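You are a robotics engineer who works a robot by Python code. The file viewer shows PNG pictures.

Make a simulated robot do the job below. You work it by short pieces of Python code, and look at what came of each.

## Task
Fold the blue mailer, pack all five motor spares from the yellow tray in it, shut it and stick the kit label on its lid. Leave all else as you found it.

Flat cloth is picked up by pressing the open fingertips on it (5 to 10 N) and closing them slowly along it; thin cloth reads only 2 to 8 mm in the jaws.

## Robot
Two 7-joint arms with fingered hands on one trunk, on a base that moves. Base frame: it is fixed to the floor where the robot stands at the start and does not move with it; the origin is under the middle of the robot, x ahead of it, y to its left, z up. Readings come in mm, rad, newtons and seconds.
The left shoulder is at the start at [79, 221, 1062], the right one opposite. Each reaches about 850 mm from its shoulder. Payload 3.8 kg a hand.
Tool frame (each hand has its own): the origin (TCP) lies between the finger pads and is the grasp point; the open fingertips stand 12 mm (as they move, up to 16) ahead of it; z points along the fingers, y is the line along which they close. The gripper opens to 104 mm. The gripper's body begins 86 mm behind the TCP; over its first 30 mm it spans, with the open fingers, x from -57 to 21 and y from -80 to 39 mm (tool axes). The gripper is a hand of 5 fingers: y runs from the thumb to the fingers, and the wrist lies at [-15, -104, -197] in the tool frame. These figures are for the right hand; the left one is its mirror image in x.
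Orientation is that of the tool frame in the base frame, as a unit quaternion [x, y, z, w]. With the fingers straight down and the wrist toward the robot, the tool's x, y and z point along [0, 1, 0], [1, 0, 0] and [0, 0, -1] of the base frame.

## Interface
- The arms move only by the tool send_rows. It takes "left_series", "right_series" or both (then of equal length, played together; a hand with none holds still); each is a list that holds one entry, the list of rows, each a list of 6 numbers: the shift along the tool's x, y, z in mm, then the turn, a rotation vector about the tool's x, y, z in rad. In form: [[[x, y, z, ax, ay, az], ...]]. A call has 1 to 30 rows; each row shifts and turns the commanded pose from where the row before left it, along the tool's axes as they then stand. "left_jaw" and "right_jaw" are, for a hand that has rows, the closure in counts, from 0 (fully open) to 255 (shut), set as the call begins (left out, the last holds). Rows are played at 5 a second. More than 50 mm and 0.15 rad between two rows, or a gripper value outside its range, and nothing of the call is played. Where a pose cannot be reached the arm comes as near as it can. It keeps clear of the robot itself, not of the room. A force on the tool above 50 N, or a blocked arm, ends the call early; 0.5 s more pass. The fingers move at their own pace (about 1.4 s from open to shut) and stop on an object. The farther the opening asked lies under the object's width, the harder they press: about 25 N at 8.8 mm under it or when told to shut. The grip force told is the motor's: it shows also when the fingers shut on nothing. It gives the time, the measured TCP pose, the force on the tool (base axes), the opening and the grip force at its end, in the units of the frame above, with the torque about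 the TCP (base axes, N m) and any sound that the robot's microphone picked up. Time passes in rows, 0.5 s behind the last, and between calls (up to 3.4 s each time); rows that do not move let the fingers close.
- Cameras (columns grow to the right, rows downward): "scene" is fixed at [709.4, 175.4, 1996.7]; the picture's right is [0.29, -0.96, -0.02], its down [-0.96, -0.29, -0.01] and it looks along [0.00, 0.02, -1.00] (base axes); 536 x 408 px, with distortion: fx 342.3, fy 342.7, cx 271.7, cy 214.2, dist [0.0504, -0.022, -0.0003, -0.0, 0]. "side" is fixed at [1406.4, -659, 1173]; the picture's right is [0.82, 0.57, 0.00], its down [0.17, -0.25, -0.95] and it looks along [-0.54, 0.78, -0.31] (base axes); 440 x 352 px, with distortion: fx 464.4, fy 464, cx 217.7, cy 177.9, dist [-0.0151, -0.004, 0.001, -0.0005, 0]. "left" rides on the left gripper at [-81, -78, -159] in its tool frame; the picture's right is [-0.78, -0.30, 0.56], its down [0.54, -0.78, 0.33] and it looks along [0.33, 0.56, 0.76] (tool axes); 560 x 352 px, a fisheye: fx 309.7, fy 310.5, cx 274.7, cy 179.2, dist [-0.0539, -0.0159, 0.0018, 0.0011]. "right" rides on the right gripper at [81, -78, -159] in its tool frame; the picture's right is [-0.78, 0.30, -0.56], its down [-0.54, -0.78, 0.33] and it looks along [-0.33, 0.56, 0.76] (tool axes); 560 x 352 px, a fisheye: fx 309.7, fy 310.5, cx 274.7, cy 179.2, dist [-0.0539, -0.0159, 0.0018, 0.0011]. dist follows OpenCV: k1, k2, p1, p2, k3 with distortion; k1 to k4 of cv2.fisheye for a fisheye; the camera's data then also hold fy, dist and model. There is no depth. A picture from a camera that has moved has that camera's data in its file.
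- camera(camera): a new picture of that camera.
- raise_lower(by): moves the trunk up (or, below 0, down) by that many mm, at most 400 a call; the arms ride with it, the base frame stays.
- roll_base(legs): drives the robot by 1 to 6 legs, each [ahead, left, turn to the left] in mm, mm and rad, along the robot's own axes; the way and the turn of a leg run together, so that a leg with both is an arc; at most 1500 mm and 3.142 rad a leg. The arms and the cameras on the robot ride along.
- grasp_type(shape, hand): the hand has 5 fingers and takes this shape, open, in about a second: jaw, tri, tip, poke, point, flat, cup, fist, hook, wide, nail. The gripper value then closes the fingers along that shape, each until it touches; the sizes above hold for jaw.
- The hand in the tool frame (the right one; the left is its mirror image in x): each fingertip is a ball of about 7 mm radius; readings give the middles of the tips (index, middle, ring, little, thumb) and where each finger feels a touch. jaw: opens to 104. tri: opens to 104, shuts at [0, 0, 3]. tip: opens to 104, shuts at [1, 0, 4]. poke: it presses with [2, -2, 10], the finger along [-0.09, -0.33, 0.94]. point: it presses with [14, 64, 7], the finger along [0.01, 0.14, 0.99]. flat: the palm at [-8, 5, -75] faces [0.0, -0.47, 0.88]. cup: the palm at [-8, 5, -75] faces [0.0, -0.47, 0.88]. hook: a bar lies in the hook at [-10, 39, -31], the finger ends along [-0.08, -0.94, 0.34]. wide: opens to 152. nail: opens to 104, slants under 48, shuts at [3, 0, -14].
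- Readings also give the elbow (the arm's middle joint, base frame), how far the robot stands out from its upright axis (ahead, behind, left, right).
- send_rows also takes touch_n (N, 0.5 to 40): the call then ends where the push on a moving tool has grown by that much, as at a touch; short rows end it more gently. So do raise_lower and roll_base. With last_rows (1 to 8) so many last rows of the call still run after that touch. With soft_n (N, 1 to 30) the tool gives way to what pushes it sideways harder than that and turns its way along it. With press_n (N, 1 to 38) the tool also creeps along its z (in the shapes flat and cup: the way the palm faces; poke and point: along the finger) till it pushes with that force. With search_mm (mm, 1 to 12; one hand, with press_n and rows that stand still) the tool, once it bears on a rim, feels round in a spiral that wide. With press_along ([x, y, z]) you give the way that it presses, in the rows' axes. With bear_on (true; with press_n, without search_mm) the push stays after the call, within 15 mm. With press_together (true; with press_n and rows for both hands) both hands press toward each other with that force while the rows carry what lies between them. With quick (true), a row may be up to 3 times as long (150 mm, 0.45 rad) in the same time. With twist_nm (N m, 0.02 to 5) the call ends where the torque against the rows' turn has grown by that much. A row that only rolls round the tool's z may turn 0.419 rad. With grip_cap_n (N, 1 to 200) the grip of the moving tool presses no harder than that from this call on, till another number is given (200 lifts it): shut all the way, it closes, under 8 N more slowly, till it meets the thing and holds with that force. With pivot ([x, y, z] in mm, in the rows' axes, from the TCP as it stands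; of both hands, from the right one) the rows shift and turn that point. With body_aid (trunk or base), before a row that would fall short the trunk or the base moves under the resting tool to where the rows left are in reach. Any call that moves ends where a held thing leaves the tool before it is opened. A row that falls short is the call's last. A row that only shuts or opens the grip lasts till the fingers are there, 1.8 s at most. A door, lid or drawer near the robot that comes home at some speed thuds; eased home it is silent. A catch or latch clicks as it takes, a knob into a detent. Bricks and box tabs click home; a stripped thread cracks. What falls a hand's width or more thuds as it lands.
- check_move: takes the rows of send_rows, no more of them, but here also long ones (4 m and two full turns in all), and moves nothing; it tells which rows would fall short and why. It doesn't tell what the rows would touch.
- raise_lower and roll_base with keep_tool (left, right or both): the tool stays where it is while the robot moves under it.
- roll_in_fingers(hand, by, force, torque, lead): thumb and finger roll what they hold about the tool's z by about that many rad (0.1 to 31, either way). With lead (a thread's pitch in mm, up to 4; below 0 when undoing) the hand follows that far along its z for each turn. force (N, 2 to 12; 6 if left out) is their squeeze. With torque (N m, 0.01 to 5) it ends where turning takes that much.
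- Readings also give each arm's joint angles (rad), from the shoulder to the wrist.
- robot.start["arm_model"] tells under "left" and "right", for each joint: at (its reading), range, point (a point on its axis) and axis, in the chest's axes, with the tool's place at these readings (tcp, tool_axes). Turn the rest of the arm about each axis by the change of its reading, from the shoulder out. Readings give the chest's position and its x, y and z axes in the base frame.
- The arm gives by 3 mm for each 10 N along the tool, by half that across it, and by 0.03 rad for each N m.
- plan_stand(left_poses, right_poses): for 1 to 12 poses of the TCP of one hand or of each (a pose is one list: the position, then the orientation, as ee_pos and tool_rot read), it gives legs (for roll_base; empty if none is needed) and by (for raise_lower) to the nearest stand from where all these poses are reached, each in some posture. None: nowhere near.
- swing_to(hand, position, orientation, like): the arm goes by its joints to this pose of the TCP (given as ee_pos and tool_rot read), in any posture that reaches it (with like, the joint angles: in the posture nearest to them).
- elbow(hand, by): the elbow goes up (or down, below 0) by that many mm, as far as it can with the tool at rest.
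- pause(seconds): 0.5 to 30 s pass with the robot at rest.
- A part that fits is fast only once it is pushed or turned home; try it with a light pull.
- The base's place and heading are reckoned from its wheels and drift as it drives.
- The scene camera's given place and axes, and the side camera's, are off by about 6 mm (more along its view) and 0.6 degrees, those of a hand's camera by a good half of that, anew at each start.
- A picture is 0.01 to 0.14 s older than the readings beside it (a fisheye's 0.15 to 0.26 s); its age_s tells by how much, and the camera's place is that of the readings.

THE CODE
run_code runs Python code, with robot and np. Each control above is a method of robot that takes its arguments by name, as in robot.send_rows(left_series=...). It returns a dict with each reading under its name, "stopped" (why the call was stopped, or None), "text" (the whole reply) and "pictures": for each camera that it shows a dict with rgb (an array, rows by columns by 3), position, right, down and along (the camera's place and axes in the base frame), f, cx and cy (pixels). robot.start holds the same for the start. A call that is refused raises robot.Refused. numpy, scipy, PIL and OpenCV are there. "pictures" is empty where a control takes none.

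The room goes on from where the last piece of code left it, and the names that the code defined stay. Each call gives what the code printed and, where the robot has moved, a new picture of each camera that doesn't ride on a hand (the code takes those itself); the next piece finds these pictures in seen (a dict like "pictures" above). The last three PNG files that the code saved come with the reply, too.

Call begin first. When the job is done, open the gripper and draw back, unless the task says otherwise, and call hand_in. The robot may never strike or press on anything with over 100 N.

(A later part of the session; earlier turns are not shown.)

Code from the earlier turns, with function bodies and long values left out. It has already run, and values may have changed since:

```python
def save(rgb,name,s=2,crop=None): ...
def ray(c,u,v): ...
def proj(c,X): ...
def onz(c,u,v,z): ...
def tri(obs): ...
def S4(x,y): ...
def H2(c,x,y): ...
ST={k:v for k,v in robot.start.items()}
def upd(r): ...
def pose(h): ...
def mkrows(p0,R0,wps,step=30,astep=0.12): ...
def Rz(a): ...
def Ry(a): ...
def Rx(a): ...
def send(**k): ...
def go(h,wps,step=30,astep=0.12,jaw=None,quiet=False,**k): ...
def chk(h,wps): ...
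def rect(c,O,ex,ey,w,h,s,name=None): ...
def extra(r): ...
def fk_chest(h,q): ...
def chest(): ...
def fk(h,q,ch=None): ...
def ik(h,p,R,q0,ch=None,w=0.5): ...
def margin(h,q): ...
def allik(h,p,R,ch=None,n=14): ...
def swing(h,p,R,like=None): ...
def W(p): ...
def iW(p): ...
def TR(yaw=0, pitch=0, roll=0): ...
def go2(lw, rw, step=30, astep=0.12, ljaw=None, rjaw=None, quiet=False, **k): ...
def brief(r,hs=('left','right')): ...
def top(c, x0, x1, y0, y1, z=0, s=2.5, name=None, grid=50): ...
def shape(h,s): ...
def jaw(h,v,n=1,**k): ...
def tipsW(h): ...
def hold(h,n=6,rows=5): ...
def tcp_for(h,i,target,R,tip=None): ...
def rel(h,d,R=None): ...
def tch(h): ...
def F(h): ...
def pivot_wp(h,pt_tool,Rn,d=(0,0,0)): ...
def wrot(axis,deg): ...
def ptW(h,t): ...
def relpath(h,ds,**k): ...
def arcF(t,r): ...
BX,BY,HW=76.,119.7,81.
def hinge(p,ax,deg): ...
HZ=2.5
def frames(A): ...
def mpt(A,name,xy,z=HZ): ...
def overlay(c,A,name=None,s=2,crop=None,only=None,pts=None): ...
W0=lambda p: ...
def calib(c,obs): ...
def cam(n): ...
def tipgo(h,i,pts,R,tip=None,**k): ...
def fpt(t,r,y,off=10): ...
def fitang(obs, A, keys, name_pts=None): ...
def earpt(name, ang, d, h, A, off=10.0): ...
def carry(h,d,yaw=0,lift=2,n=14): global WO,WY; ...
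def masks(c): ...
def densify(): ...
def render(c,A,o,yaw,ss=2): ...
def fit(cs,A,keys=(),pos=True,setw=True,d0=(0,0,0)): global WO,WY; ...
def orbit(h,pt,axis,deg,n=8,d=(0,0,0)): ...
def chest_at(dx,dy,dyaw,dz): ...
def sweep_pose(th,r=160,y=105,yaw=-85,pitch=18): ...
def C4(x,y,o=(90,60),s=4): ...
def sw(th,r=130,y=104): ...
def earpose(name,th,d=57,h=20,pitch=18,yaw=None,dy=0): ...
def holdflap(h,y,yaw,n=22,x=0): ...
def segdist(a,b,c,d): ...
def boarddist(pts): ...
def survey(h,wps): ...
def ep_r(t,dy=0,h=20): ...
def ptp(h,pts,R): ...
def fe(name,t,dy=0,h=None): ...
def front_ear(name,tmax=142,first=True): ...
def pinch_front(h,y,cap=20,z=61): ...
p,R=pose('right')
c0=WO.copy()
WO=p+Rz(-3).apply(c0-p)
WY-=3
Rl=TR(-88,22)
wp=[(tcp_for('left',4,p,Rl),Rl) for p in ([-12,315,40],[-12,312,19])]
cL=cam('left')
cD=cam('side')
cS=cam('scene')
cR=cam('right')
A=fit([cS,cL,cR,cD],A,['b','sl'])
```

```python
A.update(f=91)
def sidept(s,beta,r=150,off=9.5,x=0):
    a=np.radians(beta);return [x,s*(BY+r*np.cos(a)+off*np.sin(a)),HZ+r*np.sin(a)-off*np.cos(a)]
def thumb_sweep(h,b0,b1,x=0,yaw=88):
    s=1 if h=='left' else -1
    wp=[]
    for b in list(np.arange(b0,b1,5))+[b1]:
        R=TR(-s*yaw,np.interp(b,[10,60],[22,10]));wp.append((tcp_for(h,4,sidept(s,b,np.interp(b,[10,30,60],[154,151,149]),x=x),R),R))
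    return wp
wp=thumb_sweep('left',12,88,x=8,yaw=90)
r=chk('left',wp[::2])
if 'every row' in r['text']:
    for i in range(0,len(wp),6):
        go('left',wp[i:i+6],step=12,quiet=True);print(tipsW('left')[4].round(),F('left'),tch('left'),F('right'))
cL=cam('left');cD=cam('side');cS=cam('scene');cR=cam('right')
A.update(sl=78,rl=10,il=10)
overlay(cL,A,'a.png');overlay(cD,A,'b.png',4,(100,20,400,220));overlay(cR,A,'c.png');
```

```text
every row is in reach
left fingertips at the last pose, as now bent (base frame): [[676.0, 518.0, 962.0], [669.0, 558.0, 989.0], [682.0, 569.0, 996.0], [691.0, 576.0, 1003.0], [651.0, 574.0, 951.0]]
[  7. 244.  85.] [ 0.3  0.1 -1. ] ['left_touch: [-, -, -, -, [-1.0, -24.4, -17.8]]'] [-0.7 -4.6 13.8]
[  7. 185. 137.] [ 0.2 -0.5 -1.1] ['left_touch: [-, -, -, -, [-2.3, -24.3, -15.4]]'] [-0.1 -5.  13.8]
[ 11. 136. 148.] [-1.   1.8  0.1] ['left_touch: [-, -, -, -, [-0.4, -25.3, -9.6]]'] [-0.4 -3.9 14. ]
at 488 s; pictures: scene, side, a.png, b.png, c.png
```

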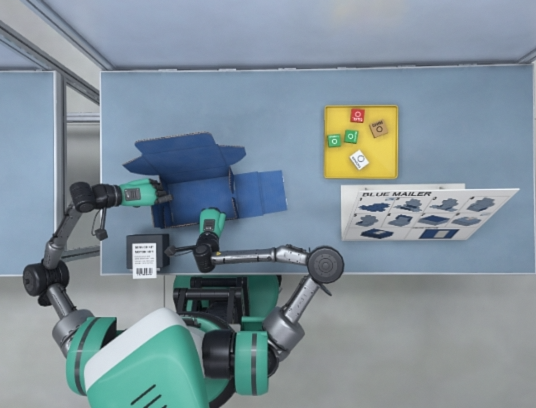

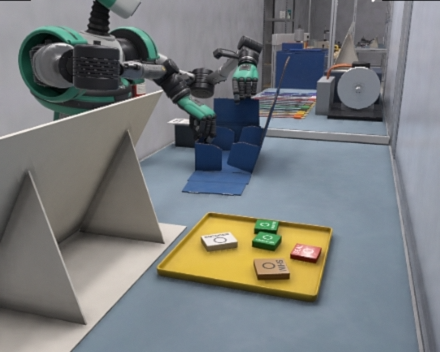

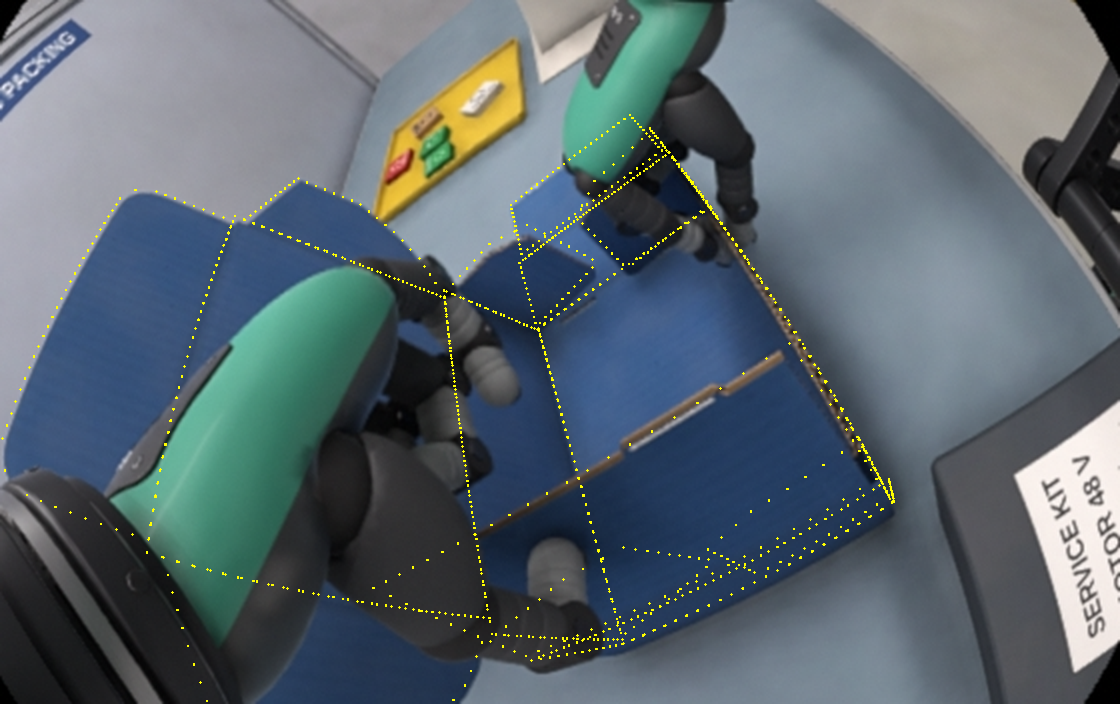

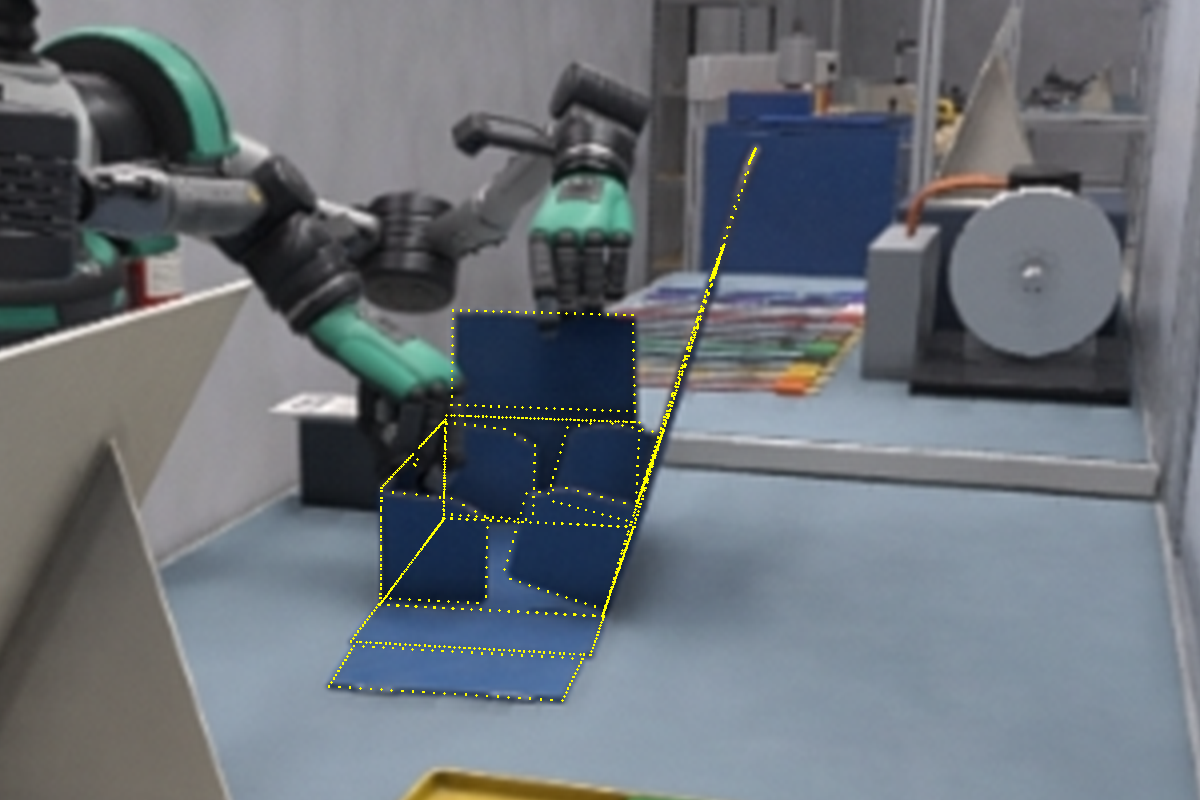

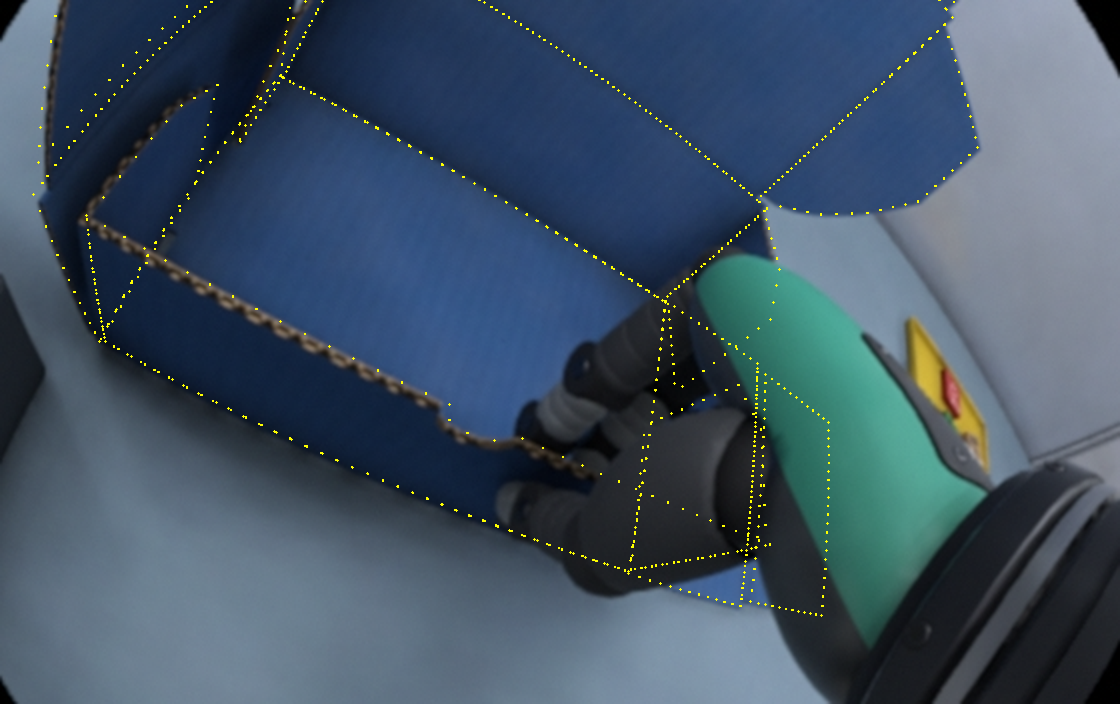

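```python
def inpt(s,phi,d,off=10.5,x=0,al=90):
    n='l' if s>0 else 'r'
    return mpt({'s'+n:al,'r'+n:phi/2,'i'+n:phi/2},'i'+n,(x,s*(210.5+d)),HZ-off)
Rl=TR(-90,10)
tipgo('left',4,[inpt(1,10,60,9.5,8),inpt(1,25,61,9.5,8),inpt(1,40,62,10.5,8),inpt(1,52,62,11,8)],Rl,step=8);print(tipsW('left')[4])
upd(robot.pause(seconds=2))
A.update(sl=90,rl=26,il=26)
overlay(cam('right'),A,'c.png');overlay(cam('left'),A,'a.png')
tipgo('left',4,[inpt(1,40,62,10.5,8),inpt(1,20,61,9.5,8),sidept(1,88,149,x=8),sidept(1,75,152,x=8),sidept(1,62,158,x=8),[8,235,140],[8,265,150]],Rl,step=10)
cL=cam('left');cD=cam('side');cS=cam('scene')
A.update(sl=50,rl=3,il=3);A=fit([cS,cL],A,['sl','il'],pos=False)
overlay(cL,A,'b.png');
```

```text
t=490.5 stop=None
 left W=[  7.3  39.6 130.9] F=[0.1 2.1 0.9] w=47.8 g=0.0
   | left_touch: [-, -, -, -, [2.0, -27.5, -5.7]]
   | right_still pressing with: 14
   | right_touch: [[6.6, -3.8, 3.8], [-9.3, -1.0, 3.5], -, -, [3.4, -5.3, 2.8]]
[  6.86  73.47 139.12]
t=497.8 stop=None
 left W=[  8.4 231.9 142.2] F=[-0.5  0.  -0.9] w=47.7 g=0.0
   | right_still pressing with: 14
   | right_touch: [[7.0, -4.2, 3.0], [-8.5, -1.5, 2.8], -, -, [3.1, -6.6, 3.2]]
fit  {'sl': np.float64(50.4), 'il': np.float64(27.7)} 2539
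at 498 s; pictures: scene, side, c.png, a.png, b.png
```

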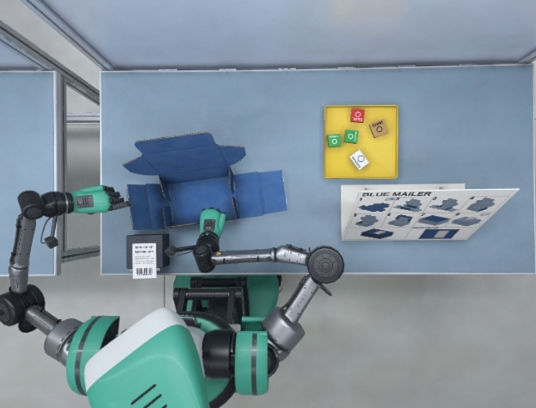

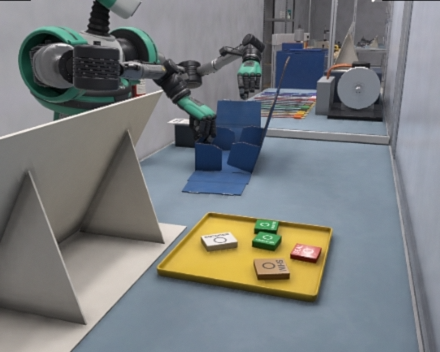

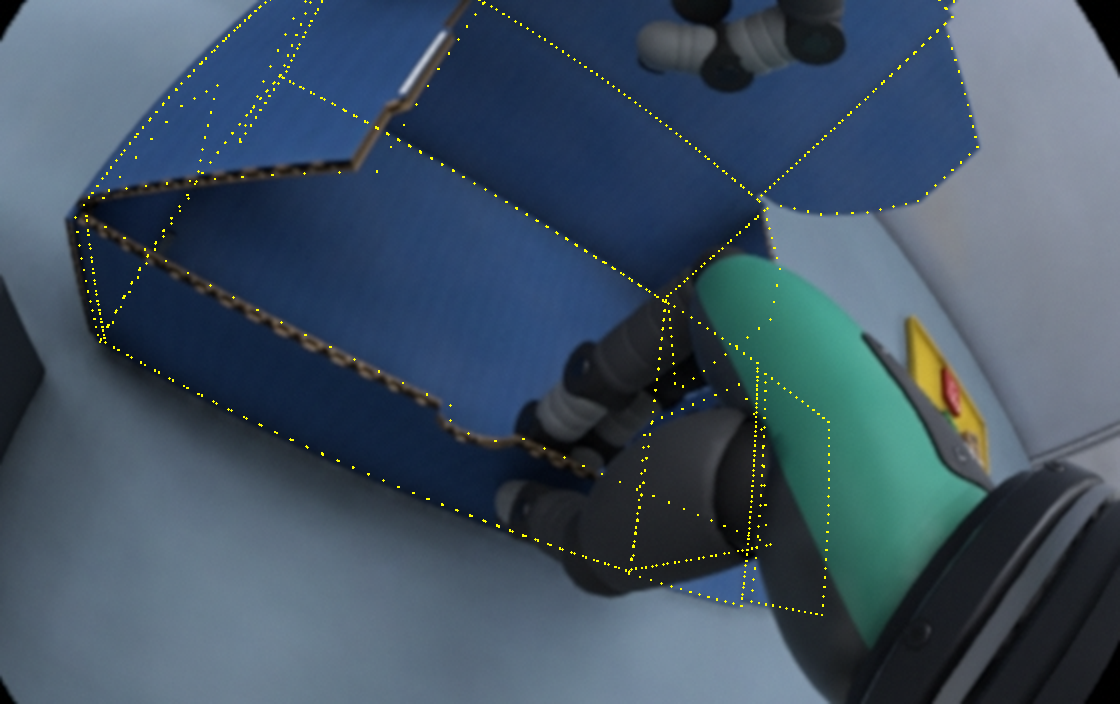

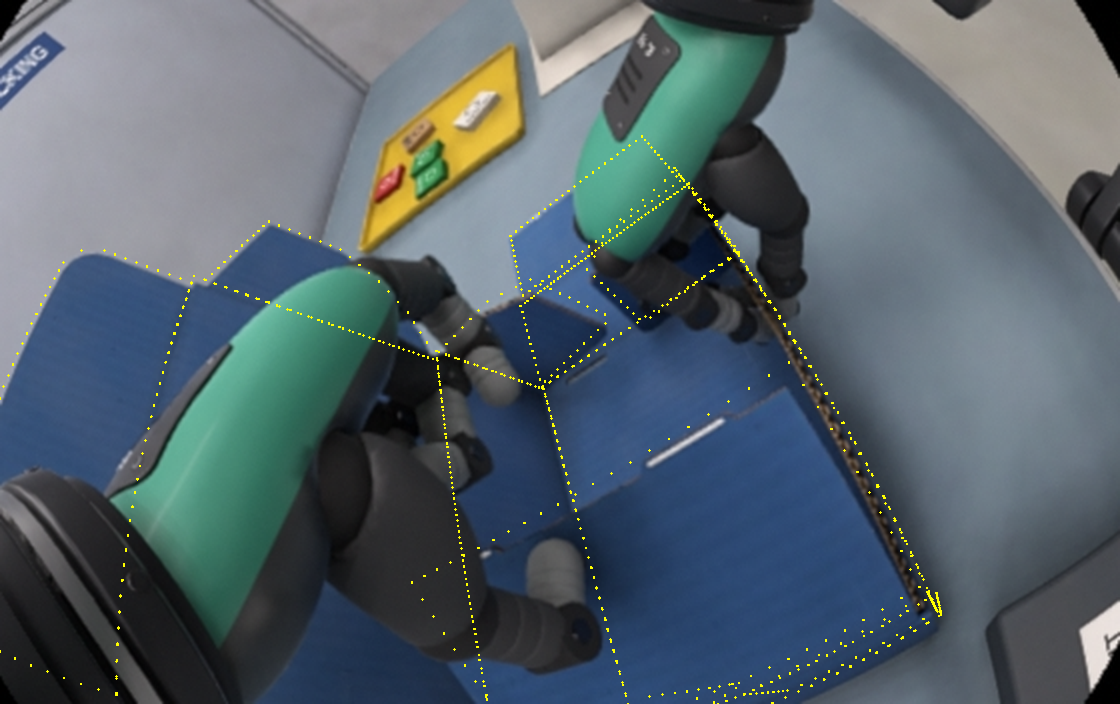

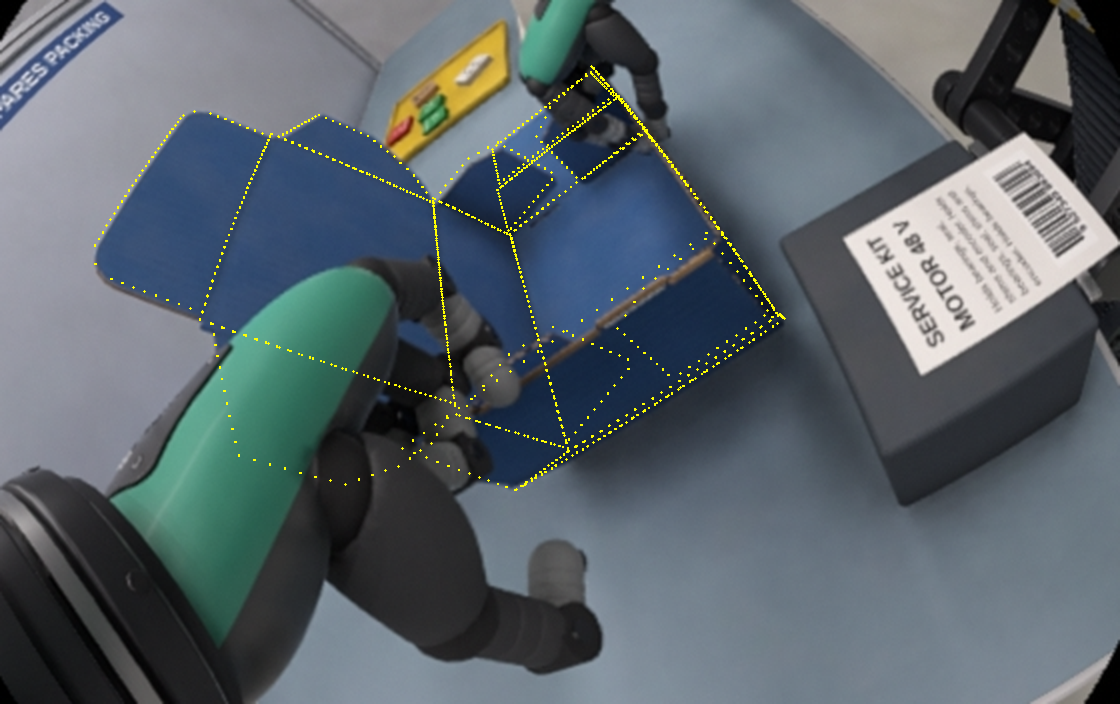

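```python
relpath('left',[[0,15,50]],quiet=True)
shape('left','point');jaw('left',255,1)
Rl=TR(-88,22)
wp=ptp('left',[[40,245,190],[150,215,185],[152,135,190]],Rl);wp2=ptp('left',[[110,135,195],[62,135,197]],Rl)
survey('left',wp+wp2)
r=chk('left',wp+wp2)
if 'every row' in r['text']:
    go('left',wp,step=20,quiet=True);print(tch('left'))
    go('left',wp2,step=6,touch_n=4);upd(robot.pause(seconds=3))
    cS=cam('scene');cD=cam('side');B=fit([cD,cS],{**A,'b':92},['b','lid'],pos=False)
    go('left',ptp('left',[[112,135,197],[115,215,197]],Rl),step=10,quiet=True)
    cS=cam('scene');cD=cam('side');A=fit([cD,cS],{**A,'b':86},['b','lid'],pos=False)
    overlay(cD,A,'a.png',4,(100,20,400,220));overlay(cS,A,'c.png',6,(110,120,300,260))
```

```text
0.0 [ 0.92  1.14 -0.33  1.54  2.17 -1.54 -1.1 ] el [-245.  524.  198.] wr [ 61. 475. 310.] cam [-33. 433. 284.] board 963 1001
0.0 [ 1.38  0.75 -0.57  0.93  1.91 -1.68 -1.24] el [-145.  436.  214.] wr [171. 445. 305.] cam [ 77. 403. 279.] board 910 910
0.0 [ 1.37  0.66 -0.6   1.06  1.87 -1.56 -1.11] el [-135.  414.  204.] wr [173. 365. 310.] cam [ 79. 323. 284.] board 870 887
0.0 [ 1.24  0.78 -0.55  1.34  1.92 -1.5  -0.99] el [-162.  447.  188.] wr [131. 365. 315.] cam [ 37. 323. 289.] board 866 919
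0.0 [ 1.1   0.91 -0.49  1.59  1.99 -1.43 -0.9 ] el [-194.  479.  180.] wr [ 83. 365. 317.] cam [-11. 323. 291.] board 858 951
every row is in reach
left fingertips at the last pose, as now bent (base frame): [[700.0, 599.0, 996.0], [683.0, 687.0, 1022.0], [694.0, 698.0, 1026.0], [704.0, 705.0, 1030.0], [679.0, 633.0, 1008.0]]
[]
t=508.4 stop=None
 left W=[ 73.2 195.6 172.5] F=[0.8 0.5 0.4] w=95.9 g=0.0
   | left_touch: [[-19.3, 63.0, -0.4], -, -, -, [-22.8, 28.9, -19.7]]
   | right_still pressing with: 14
   | right_touch: [[7.1, -3.0, 2.9], [-8.2, -1.8, 3.3], -, -, [2.0, -5.8, 2.8]]
fit  {'b': np.float64(93.0), 'lid': np.float64(5.6)} 4792
fit  {'b': np.float64(84.3), 'lid': np.float64(1.8)} 3563
at 515 s; pictures: scene, side, a.png, c.png
```

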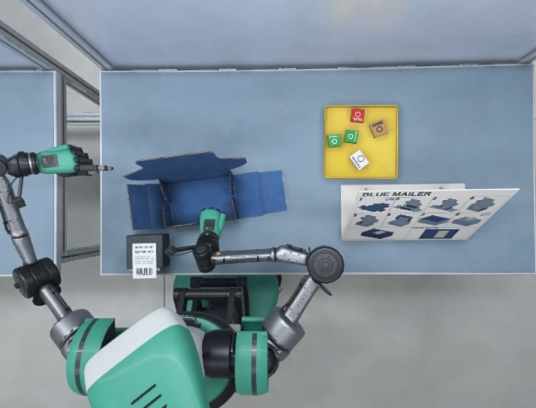

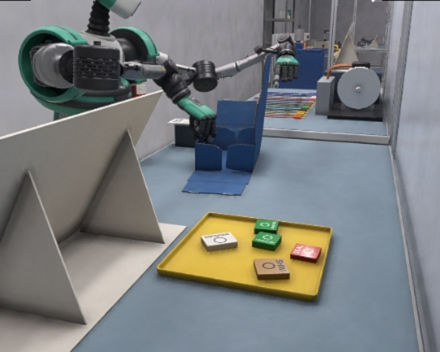

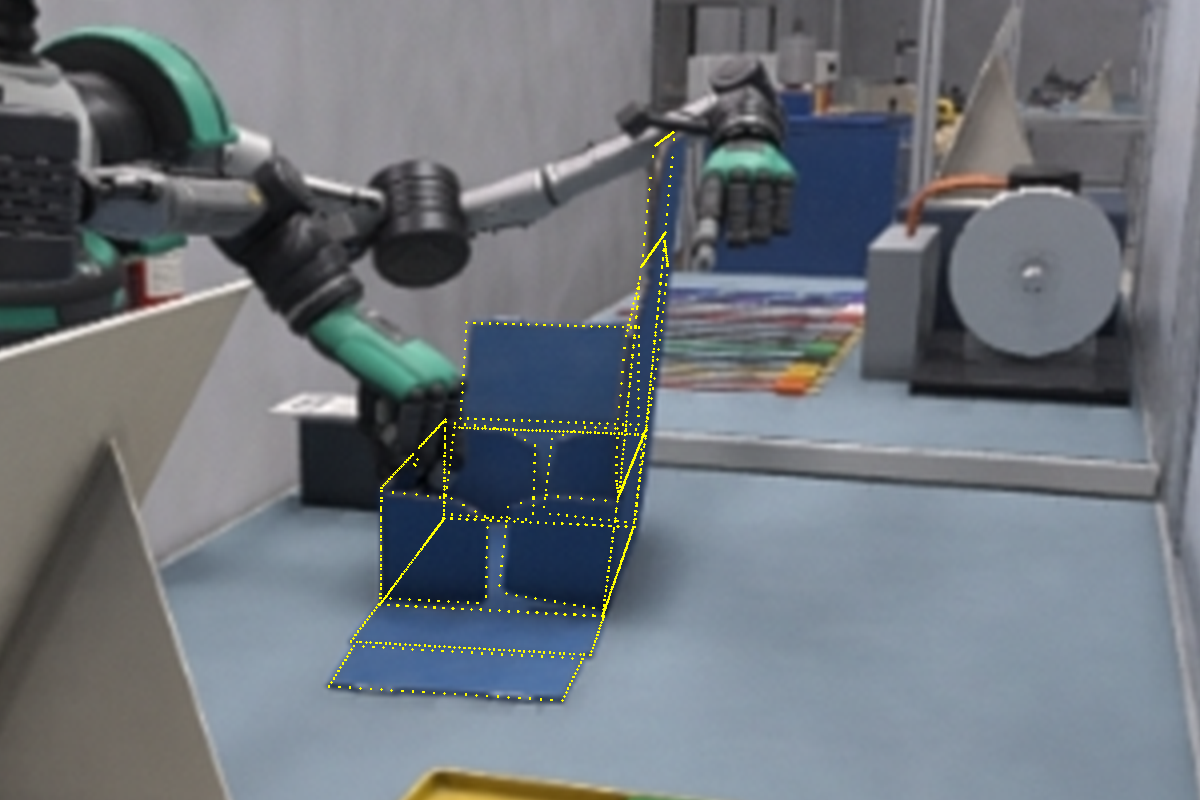

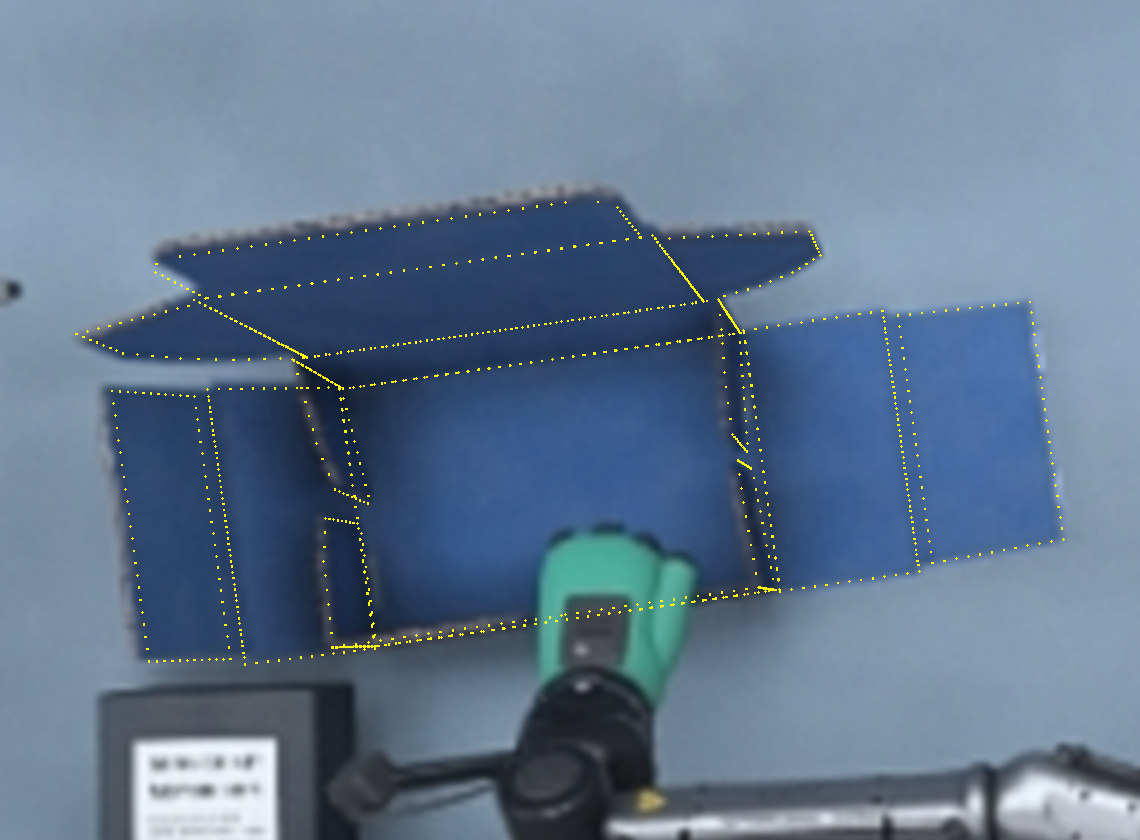

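```python
go('left',[(W([-10,290,170]),TR(-90,15))],quiet=True)
shape('left','jaw');jaw('left',125,3,grip_cap_n=25);print(ST['left_fingertips'],ST['left_width'])
def rollpose(s,fin,pitch,dist):
    # fin: centre of the middle of the three fingertips in W ; hand points inward
    R=TR(-s*90,pitch);t=np.array([s*10.7,dist/2,3.4]);return W(fin)-R.apply(t),R
def rollstage1(s,al0=55,d=47):
    pts=[inpt(s,30,d,32,al=al0-5)+[0,0,15],inpt(s,30,d,22,al=al0-5)]+[inpt(s,36,d,11,al=a) for a in np.arange(al0,91,7)]+[inpt(s,f,d) for f in np.arange(44,101,8)]
    return [rollpose(s,p,18,67) for p in pts]
wp=rollstage1(1)
r=chk('left',wp[::2]+wp[-1:])
if 'every row' in r['text']:
    go('left',wp[:2],step=15,quiet=True)
    for i in range(2,len(wp),5):
        go('left',wp[i:i+5],step=10,quiet=True);print(tipsW('left')[[1,4]].round().tolist(),F('left'),tch('left'),F('right'))
    A.update(sl=90,rl=50,il=50)
    overlay(cam('right'),A,'a.png');overlay(cam('left'),A,'b.png');overlay(cam('side'),A,'c.png',6,(150,70,320,220))
```

```text
[[-6.4, 32.5, 3.9], [10.4, 33.3, 4.1], [26.3, 34.7, 0.0], [41.9, 36.7, -12.2], [-0.3, -35.3, 2.8]] 53.8
every row is in reach
left fingertips at the last pose, as now bent (base frame): [[656.0, 502.0, 892.0], [672.0, 509.0, 892.0], [687.0, 515.0, 896.0], [699.0, 523.0, 908.0], [635.0, 564.0, 872.0]]
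[[4.0, 116.0, 138.0], [-8.0, 182.0, 117.0]] [-0.2  0.1 -0.3] ['left_touch: [-, [12.1, 53.1, -2.9], -, -, -]'] [ 0.4 -1.7 13.3]
[[-1.0, 75.0, 121.0], [-13.0, 142.0, 100.0]] [-0.3  0.8  1.6] ['left_touch: [[-9.4, 35.4, 12.1], -, -, -, -]'] [-0.4 -1.1 13.2]
[[1.0, 66.0, 94.0], [-10.0, 131.0, 73.0]] [0.2 4.3 4.5] ['left_touch: [-, [10.0, 33.5, 11.4], -, -, [0.1, -27.8, 3.5]]'] [-0.2 -2.6 13.4]
at 527 s; pictures: scene, side, a.png, b.png, c.png
```

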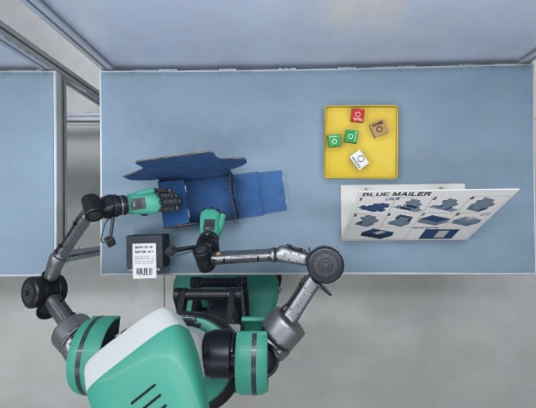

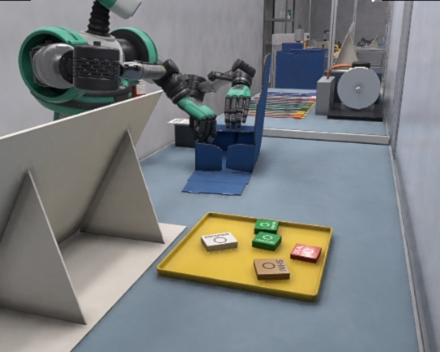

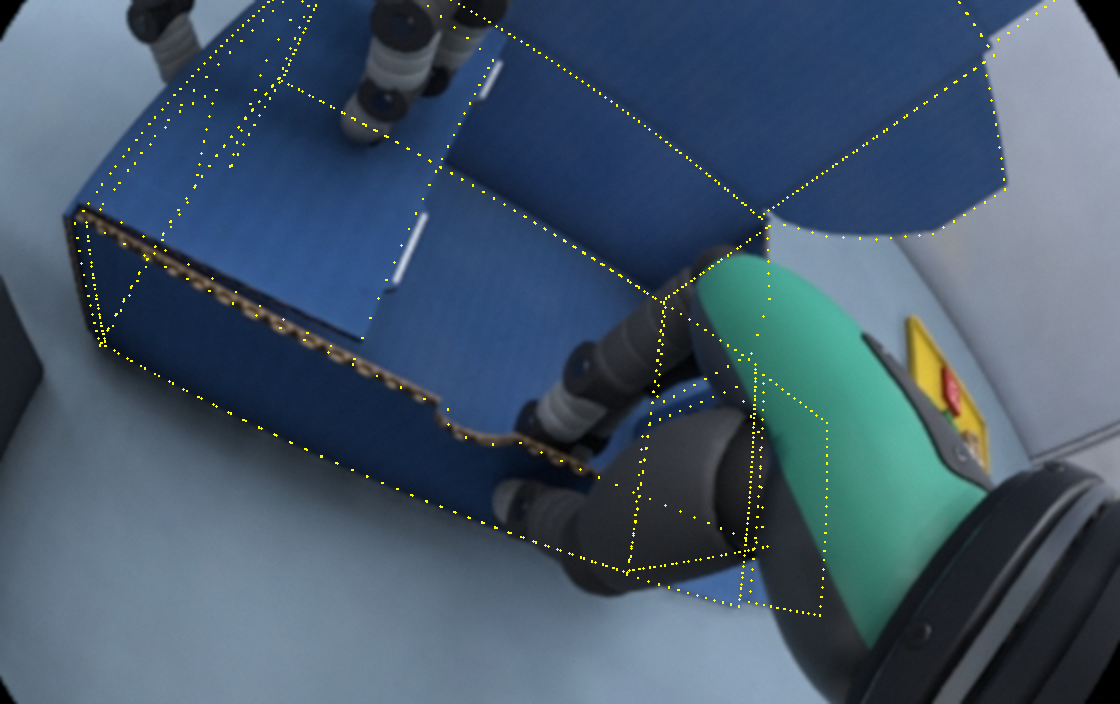

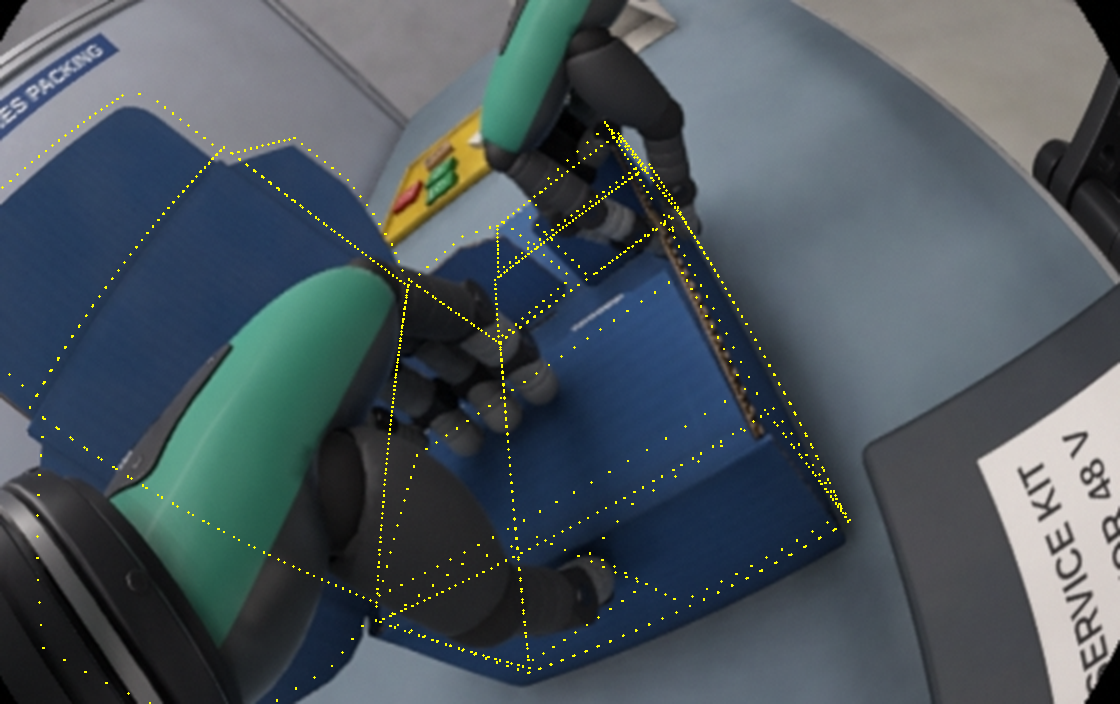

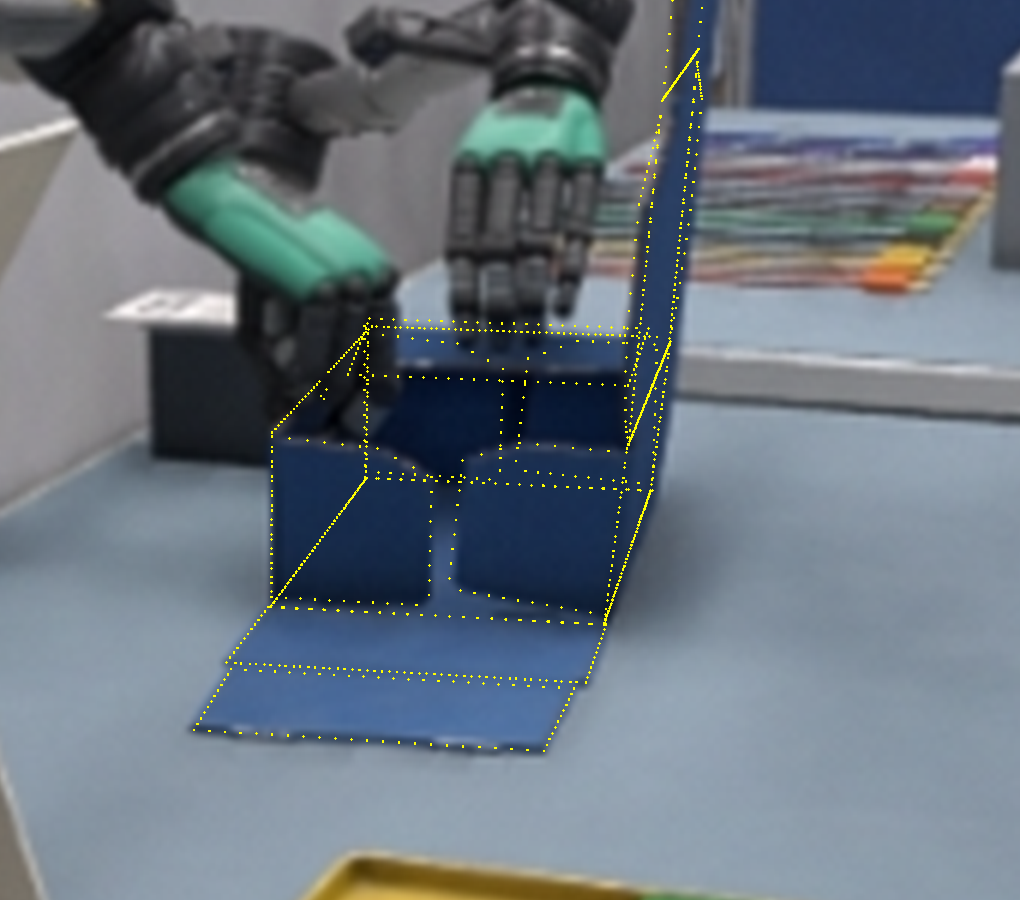

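```python
def rollstep(h,phi,zt,yt=132.5,d=47,extra_close=0):
    s=1 if h=='left' else -1
    fin=inpt(s,phi,d);dy=yt-s*fin[1];dz=fin[2]-zt;dist=np.hypot(dy,dz)
    v=np.clip((118.5-dist+extra_close)/0.407,0,255)
    r=go(h,[rollpose(s,fin,np.degrees(np.arctan2(dz,dy)),dist)],step=4,astep=0.03,jaw=round(v),quiet=True)
    print(phi,round(v),tipsW(h)[[1,4]].round().tolist(),F(h),ST[h+'_width'],ST[h+'_grasp_force'],[l for l in extra(r) if 'allow' not in l and not l.startswith(('right' if s>0 else 'left')+'_')])
    return r
for phi,zt in((115,66),(130,57),(143,50),(155,44)):
    r=rollstep('left',phi,zt)
    if r['stopped'] or np.linalg.norm(F('left'))>20: break
A.update(rl=phi/2,il=phi/2)
overlay(cam('right'),A,'a.png');overlay(cam('left'),A,'b.png');
```

```text
115 123 [[2.0, 63.0, 78.0], [-9.0, 131.0, 66.0]] [-0.9  0.5  3.7] 54.3 0.0 ['left_touch: [-, [10.6, 32.2, 11.9], -, -, [0.6, -28.6, 4.4]]']
130 134 [[-1.0, 70.0, 64.0], [-12.0, 129.0, 57.0]] [0.2 1.9 4. ] 44.2 2.2 ['left_touch: [[-5.2, 24.1, 7.3], [12.6, 29.2, 12.3], -, -, [-0.1, -23.8, 4.5]]']
143 149 [[-0.0, 76.0, 55.0], [-11.0, 131.0, 50.0]] [-0.1  0.2  2.4] 39.9 1.3 ['left_touch: [[-5.4, 22.1, 8.7], [13.9, 24.2, 10.6], -, -, [0.3, -20.6, 2.9]]']
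155 167 [[-3.0, 85.0, 48.0], [-14.0, 131.0, 44.0]] [-1.3  0.6  1.6] 32.7 4.3 ['left_touch: [[-5.8, 17.6, 5.8], [10.9, 18.0, 6.9], -, -, [0.5, -15.9, 3.5]]']
at 532 s; pictures: scene, side, a.png, b.png
```

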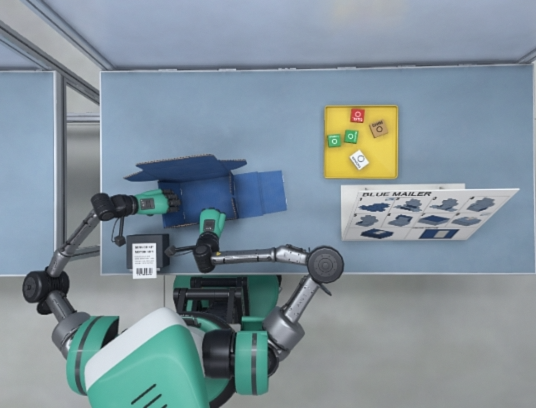

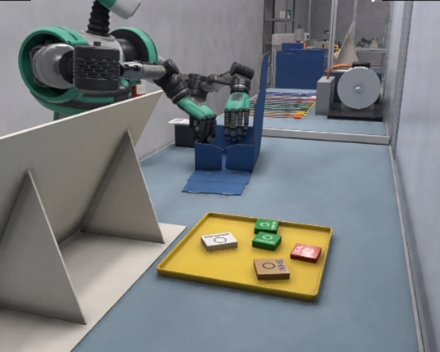

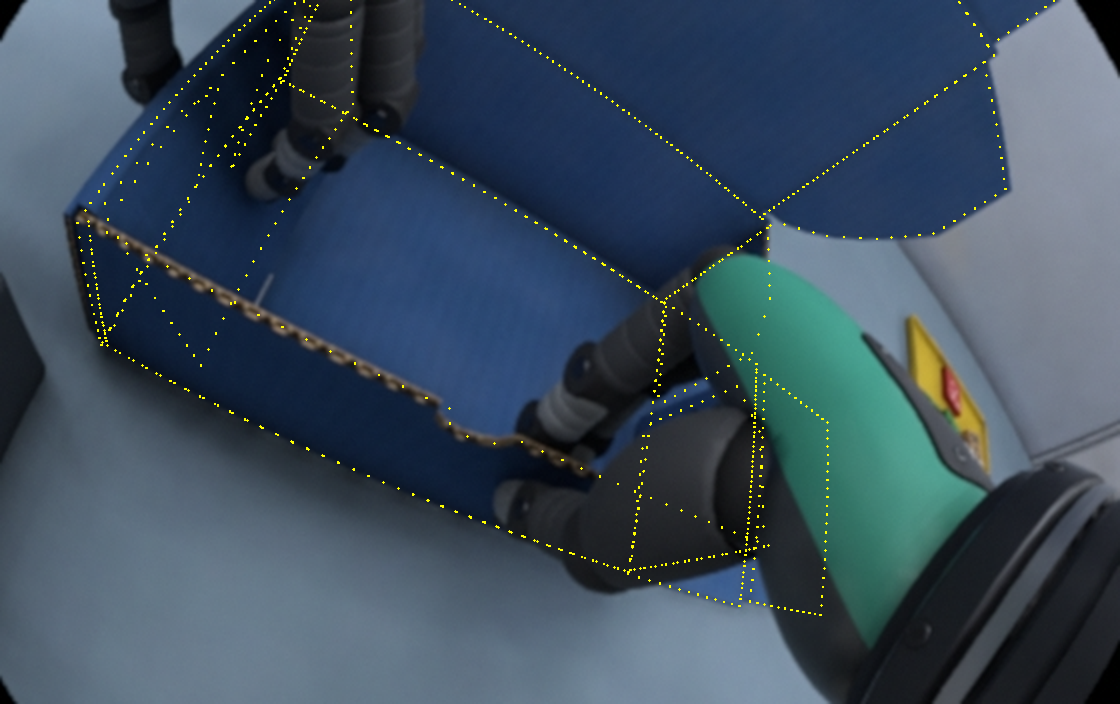

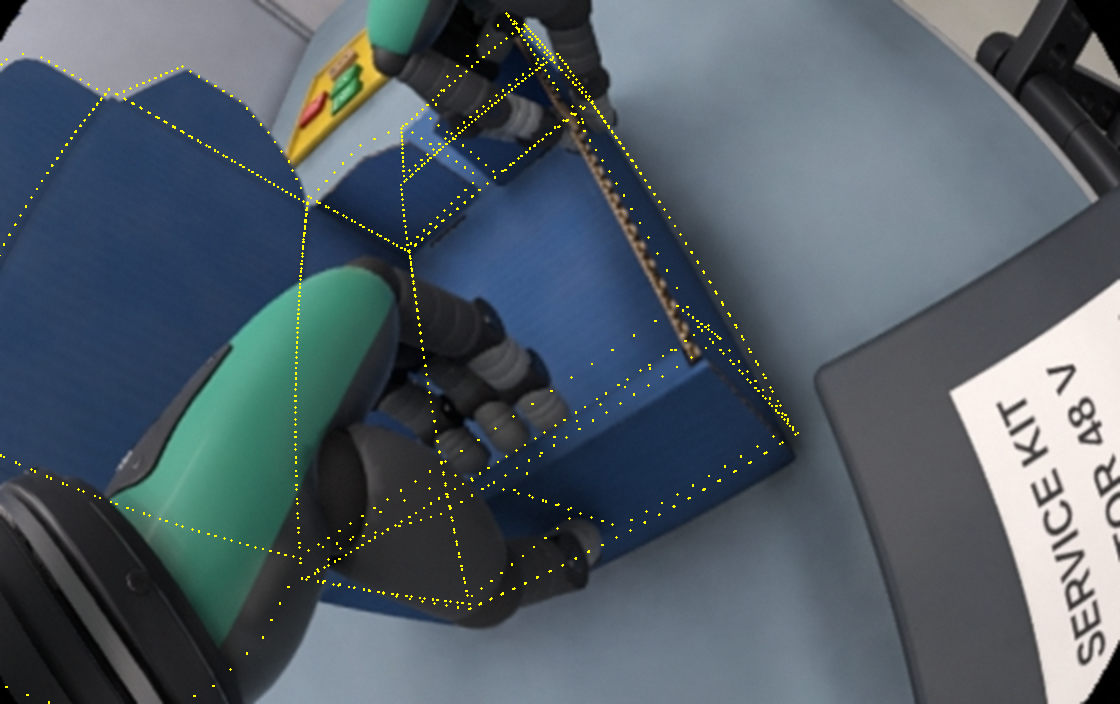

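```python
for phi,zt,ex in((167,41,0),(178,39,1),(180,39,8),(180,39,16)):
    r=rollstep('left',phi,zt,extra_close=ex)
    if r['stopped'] or np.linalg.norm(F('left'))>20: break
r=jaw('left',255,4);brief(r,('left',))
A.update(rl=90,il=90)
overlay(cam('right'),A,'a.png');save(cam('right')['rgb'],'b.png',4,(0,0,280,200));
```

```text
167 188 [[3.0, 92.0, 43.0], [-10.0, 129.0, 43.0]] [-2.   2.2  4. ] 26.6 3.9 ['left_touch: [[-6.0, 12.4, 5.2], -, -, -, [-1.0, -11.8, 2.0]]']
178 211 [[2.0, 97.0, 40.0], [-9.0, 130.0, 42.0]] [ 2.4 -0.6  5.2] 21.7 16.6 ['left_touch: [[-4.7, 12.9, 3.7], [11.1, 12.3, 4.3], [26.7, 11.1, 1.2], -, [-0.1, -10.8, 2.3]]']
180 233 [[2.0, 97.0, 40.0], [-8.0, 130.0, 43.0]] [ 4.9 -3.4  6.8] 18.3 25.1 ['left_touch: [[-5.4, 11.3, 5.1], [12.1, 13.0, 6.3], [28.6, 10.9, 1.2], -, [0.7, -10.1, 2.8]]']
180 252 [[1.0, 99.0, 39.0], [-9.0, 130.0, 42.0]] [ 8.6 -8.1 11.6] 17.9 24.5 ['left_touch: [[-4.6, 12.4, 5.1], [11.0, 12.5, 5.8], [28.3, 11.1, 0.9], -, [1.2, -9.8, 1.7]]']
t=536.1 stop=None
 left W=[-10.5 115.5  43. ] F=[ 8.  -6.9 12.2] w=18.0 g=24.5
   | left_mean force: [10.0, -3.49, 12.07]
   | left_touch: [[-5.4, 12.1, 5.8], [12.5, 12.1, 5.7], [27.7, 10.8, 1.0], -, [0.7, -10.7, 1.4]]
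   | right_mean force: [-1.61, -0.24, 14.84]
   | right_still pressing with: 14
   | right_touch: [[6.6, -4.7, 3.5], [-8.3, -1.5, 2.3], -, -, [2.6, -6.3, 3.9]]
at 536 s; pictures: scene, side, a.png, b.png
```

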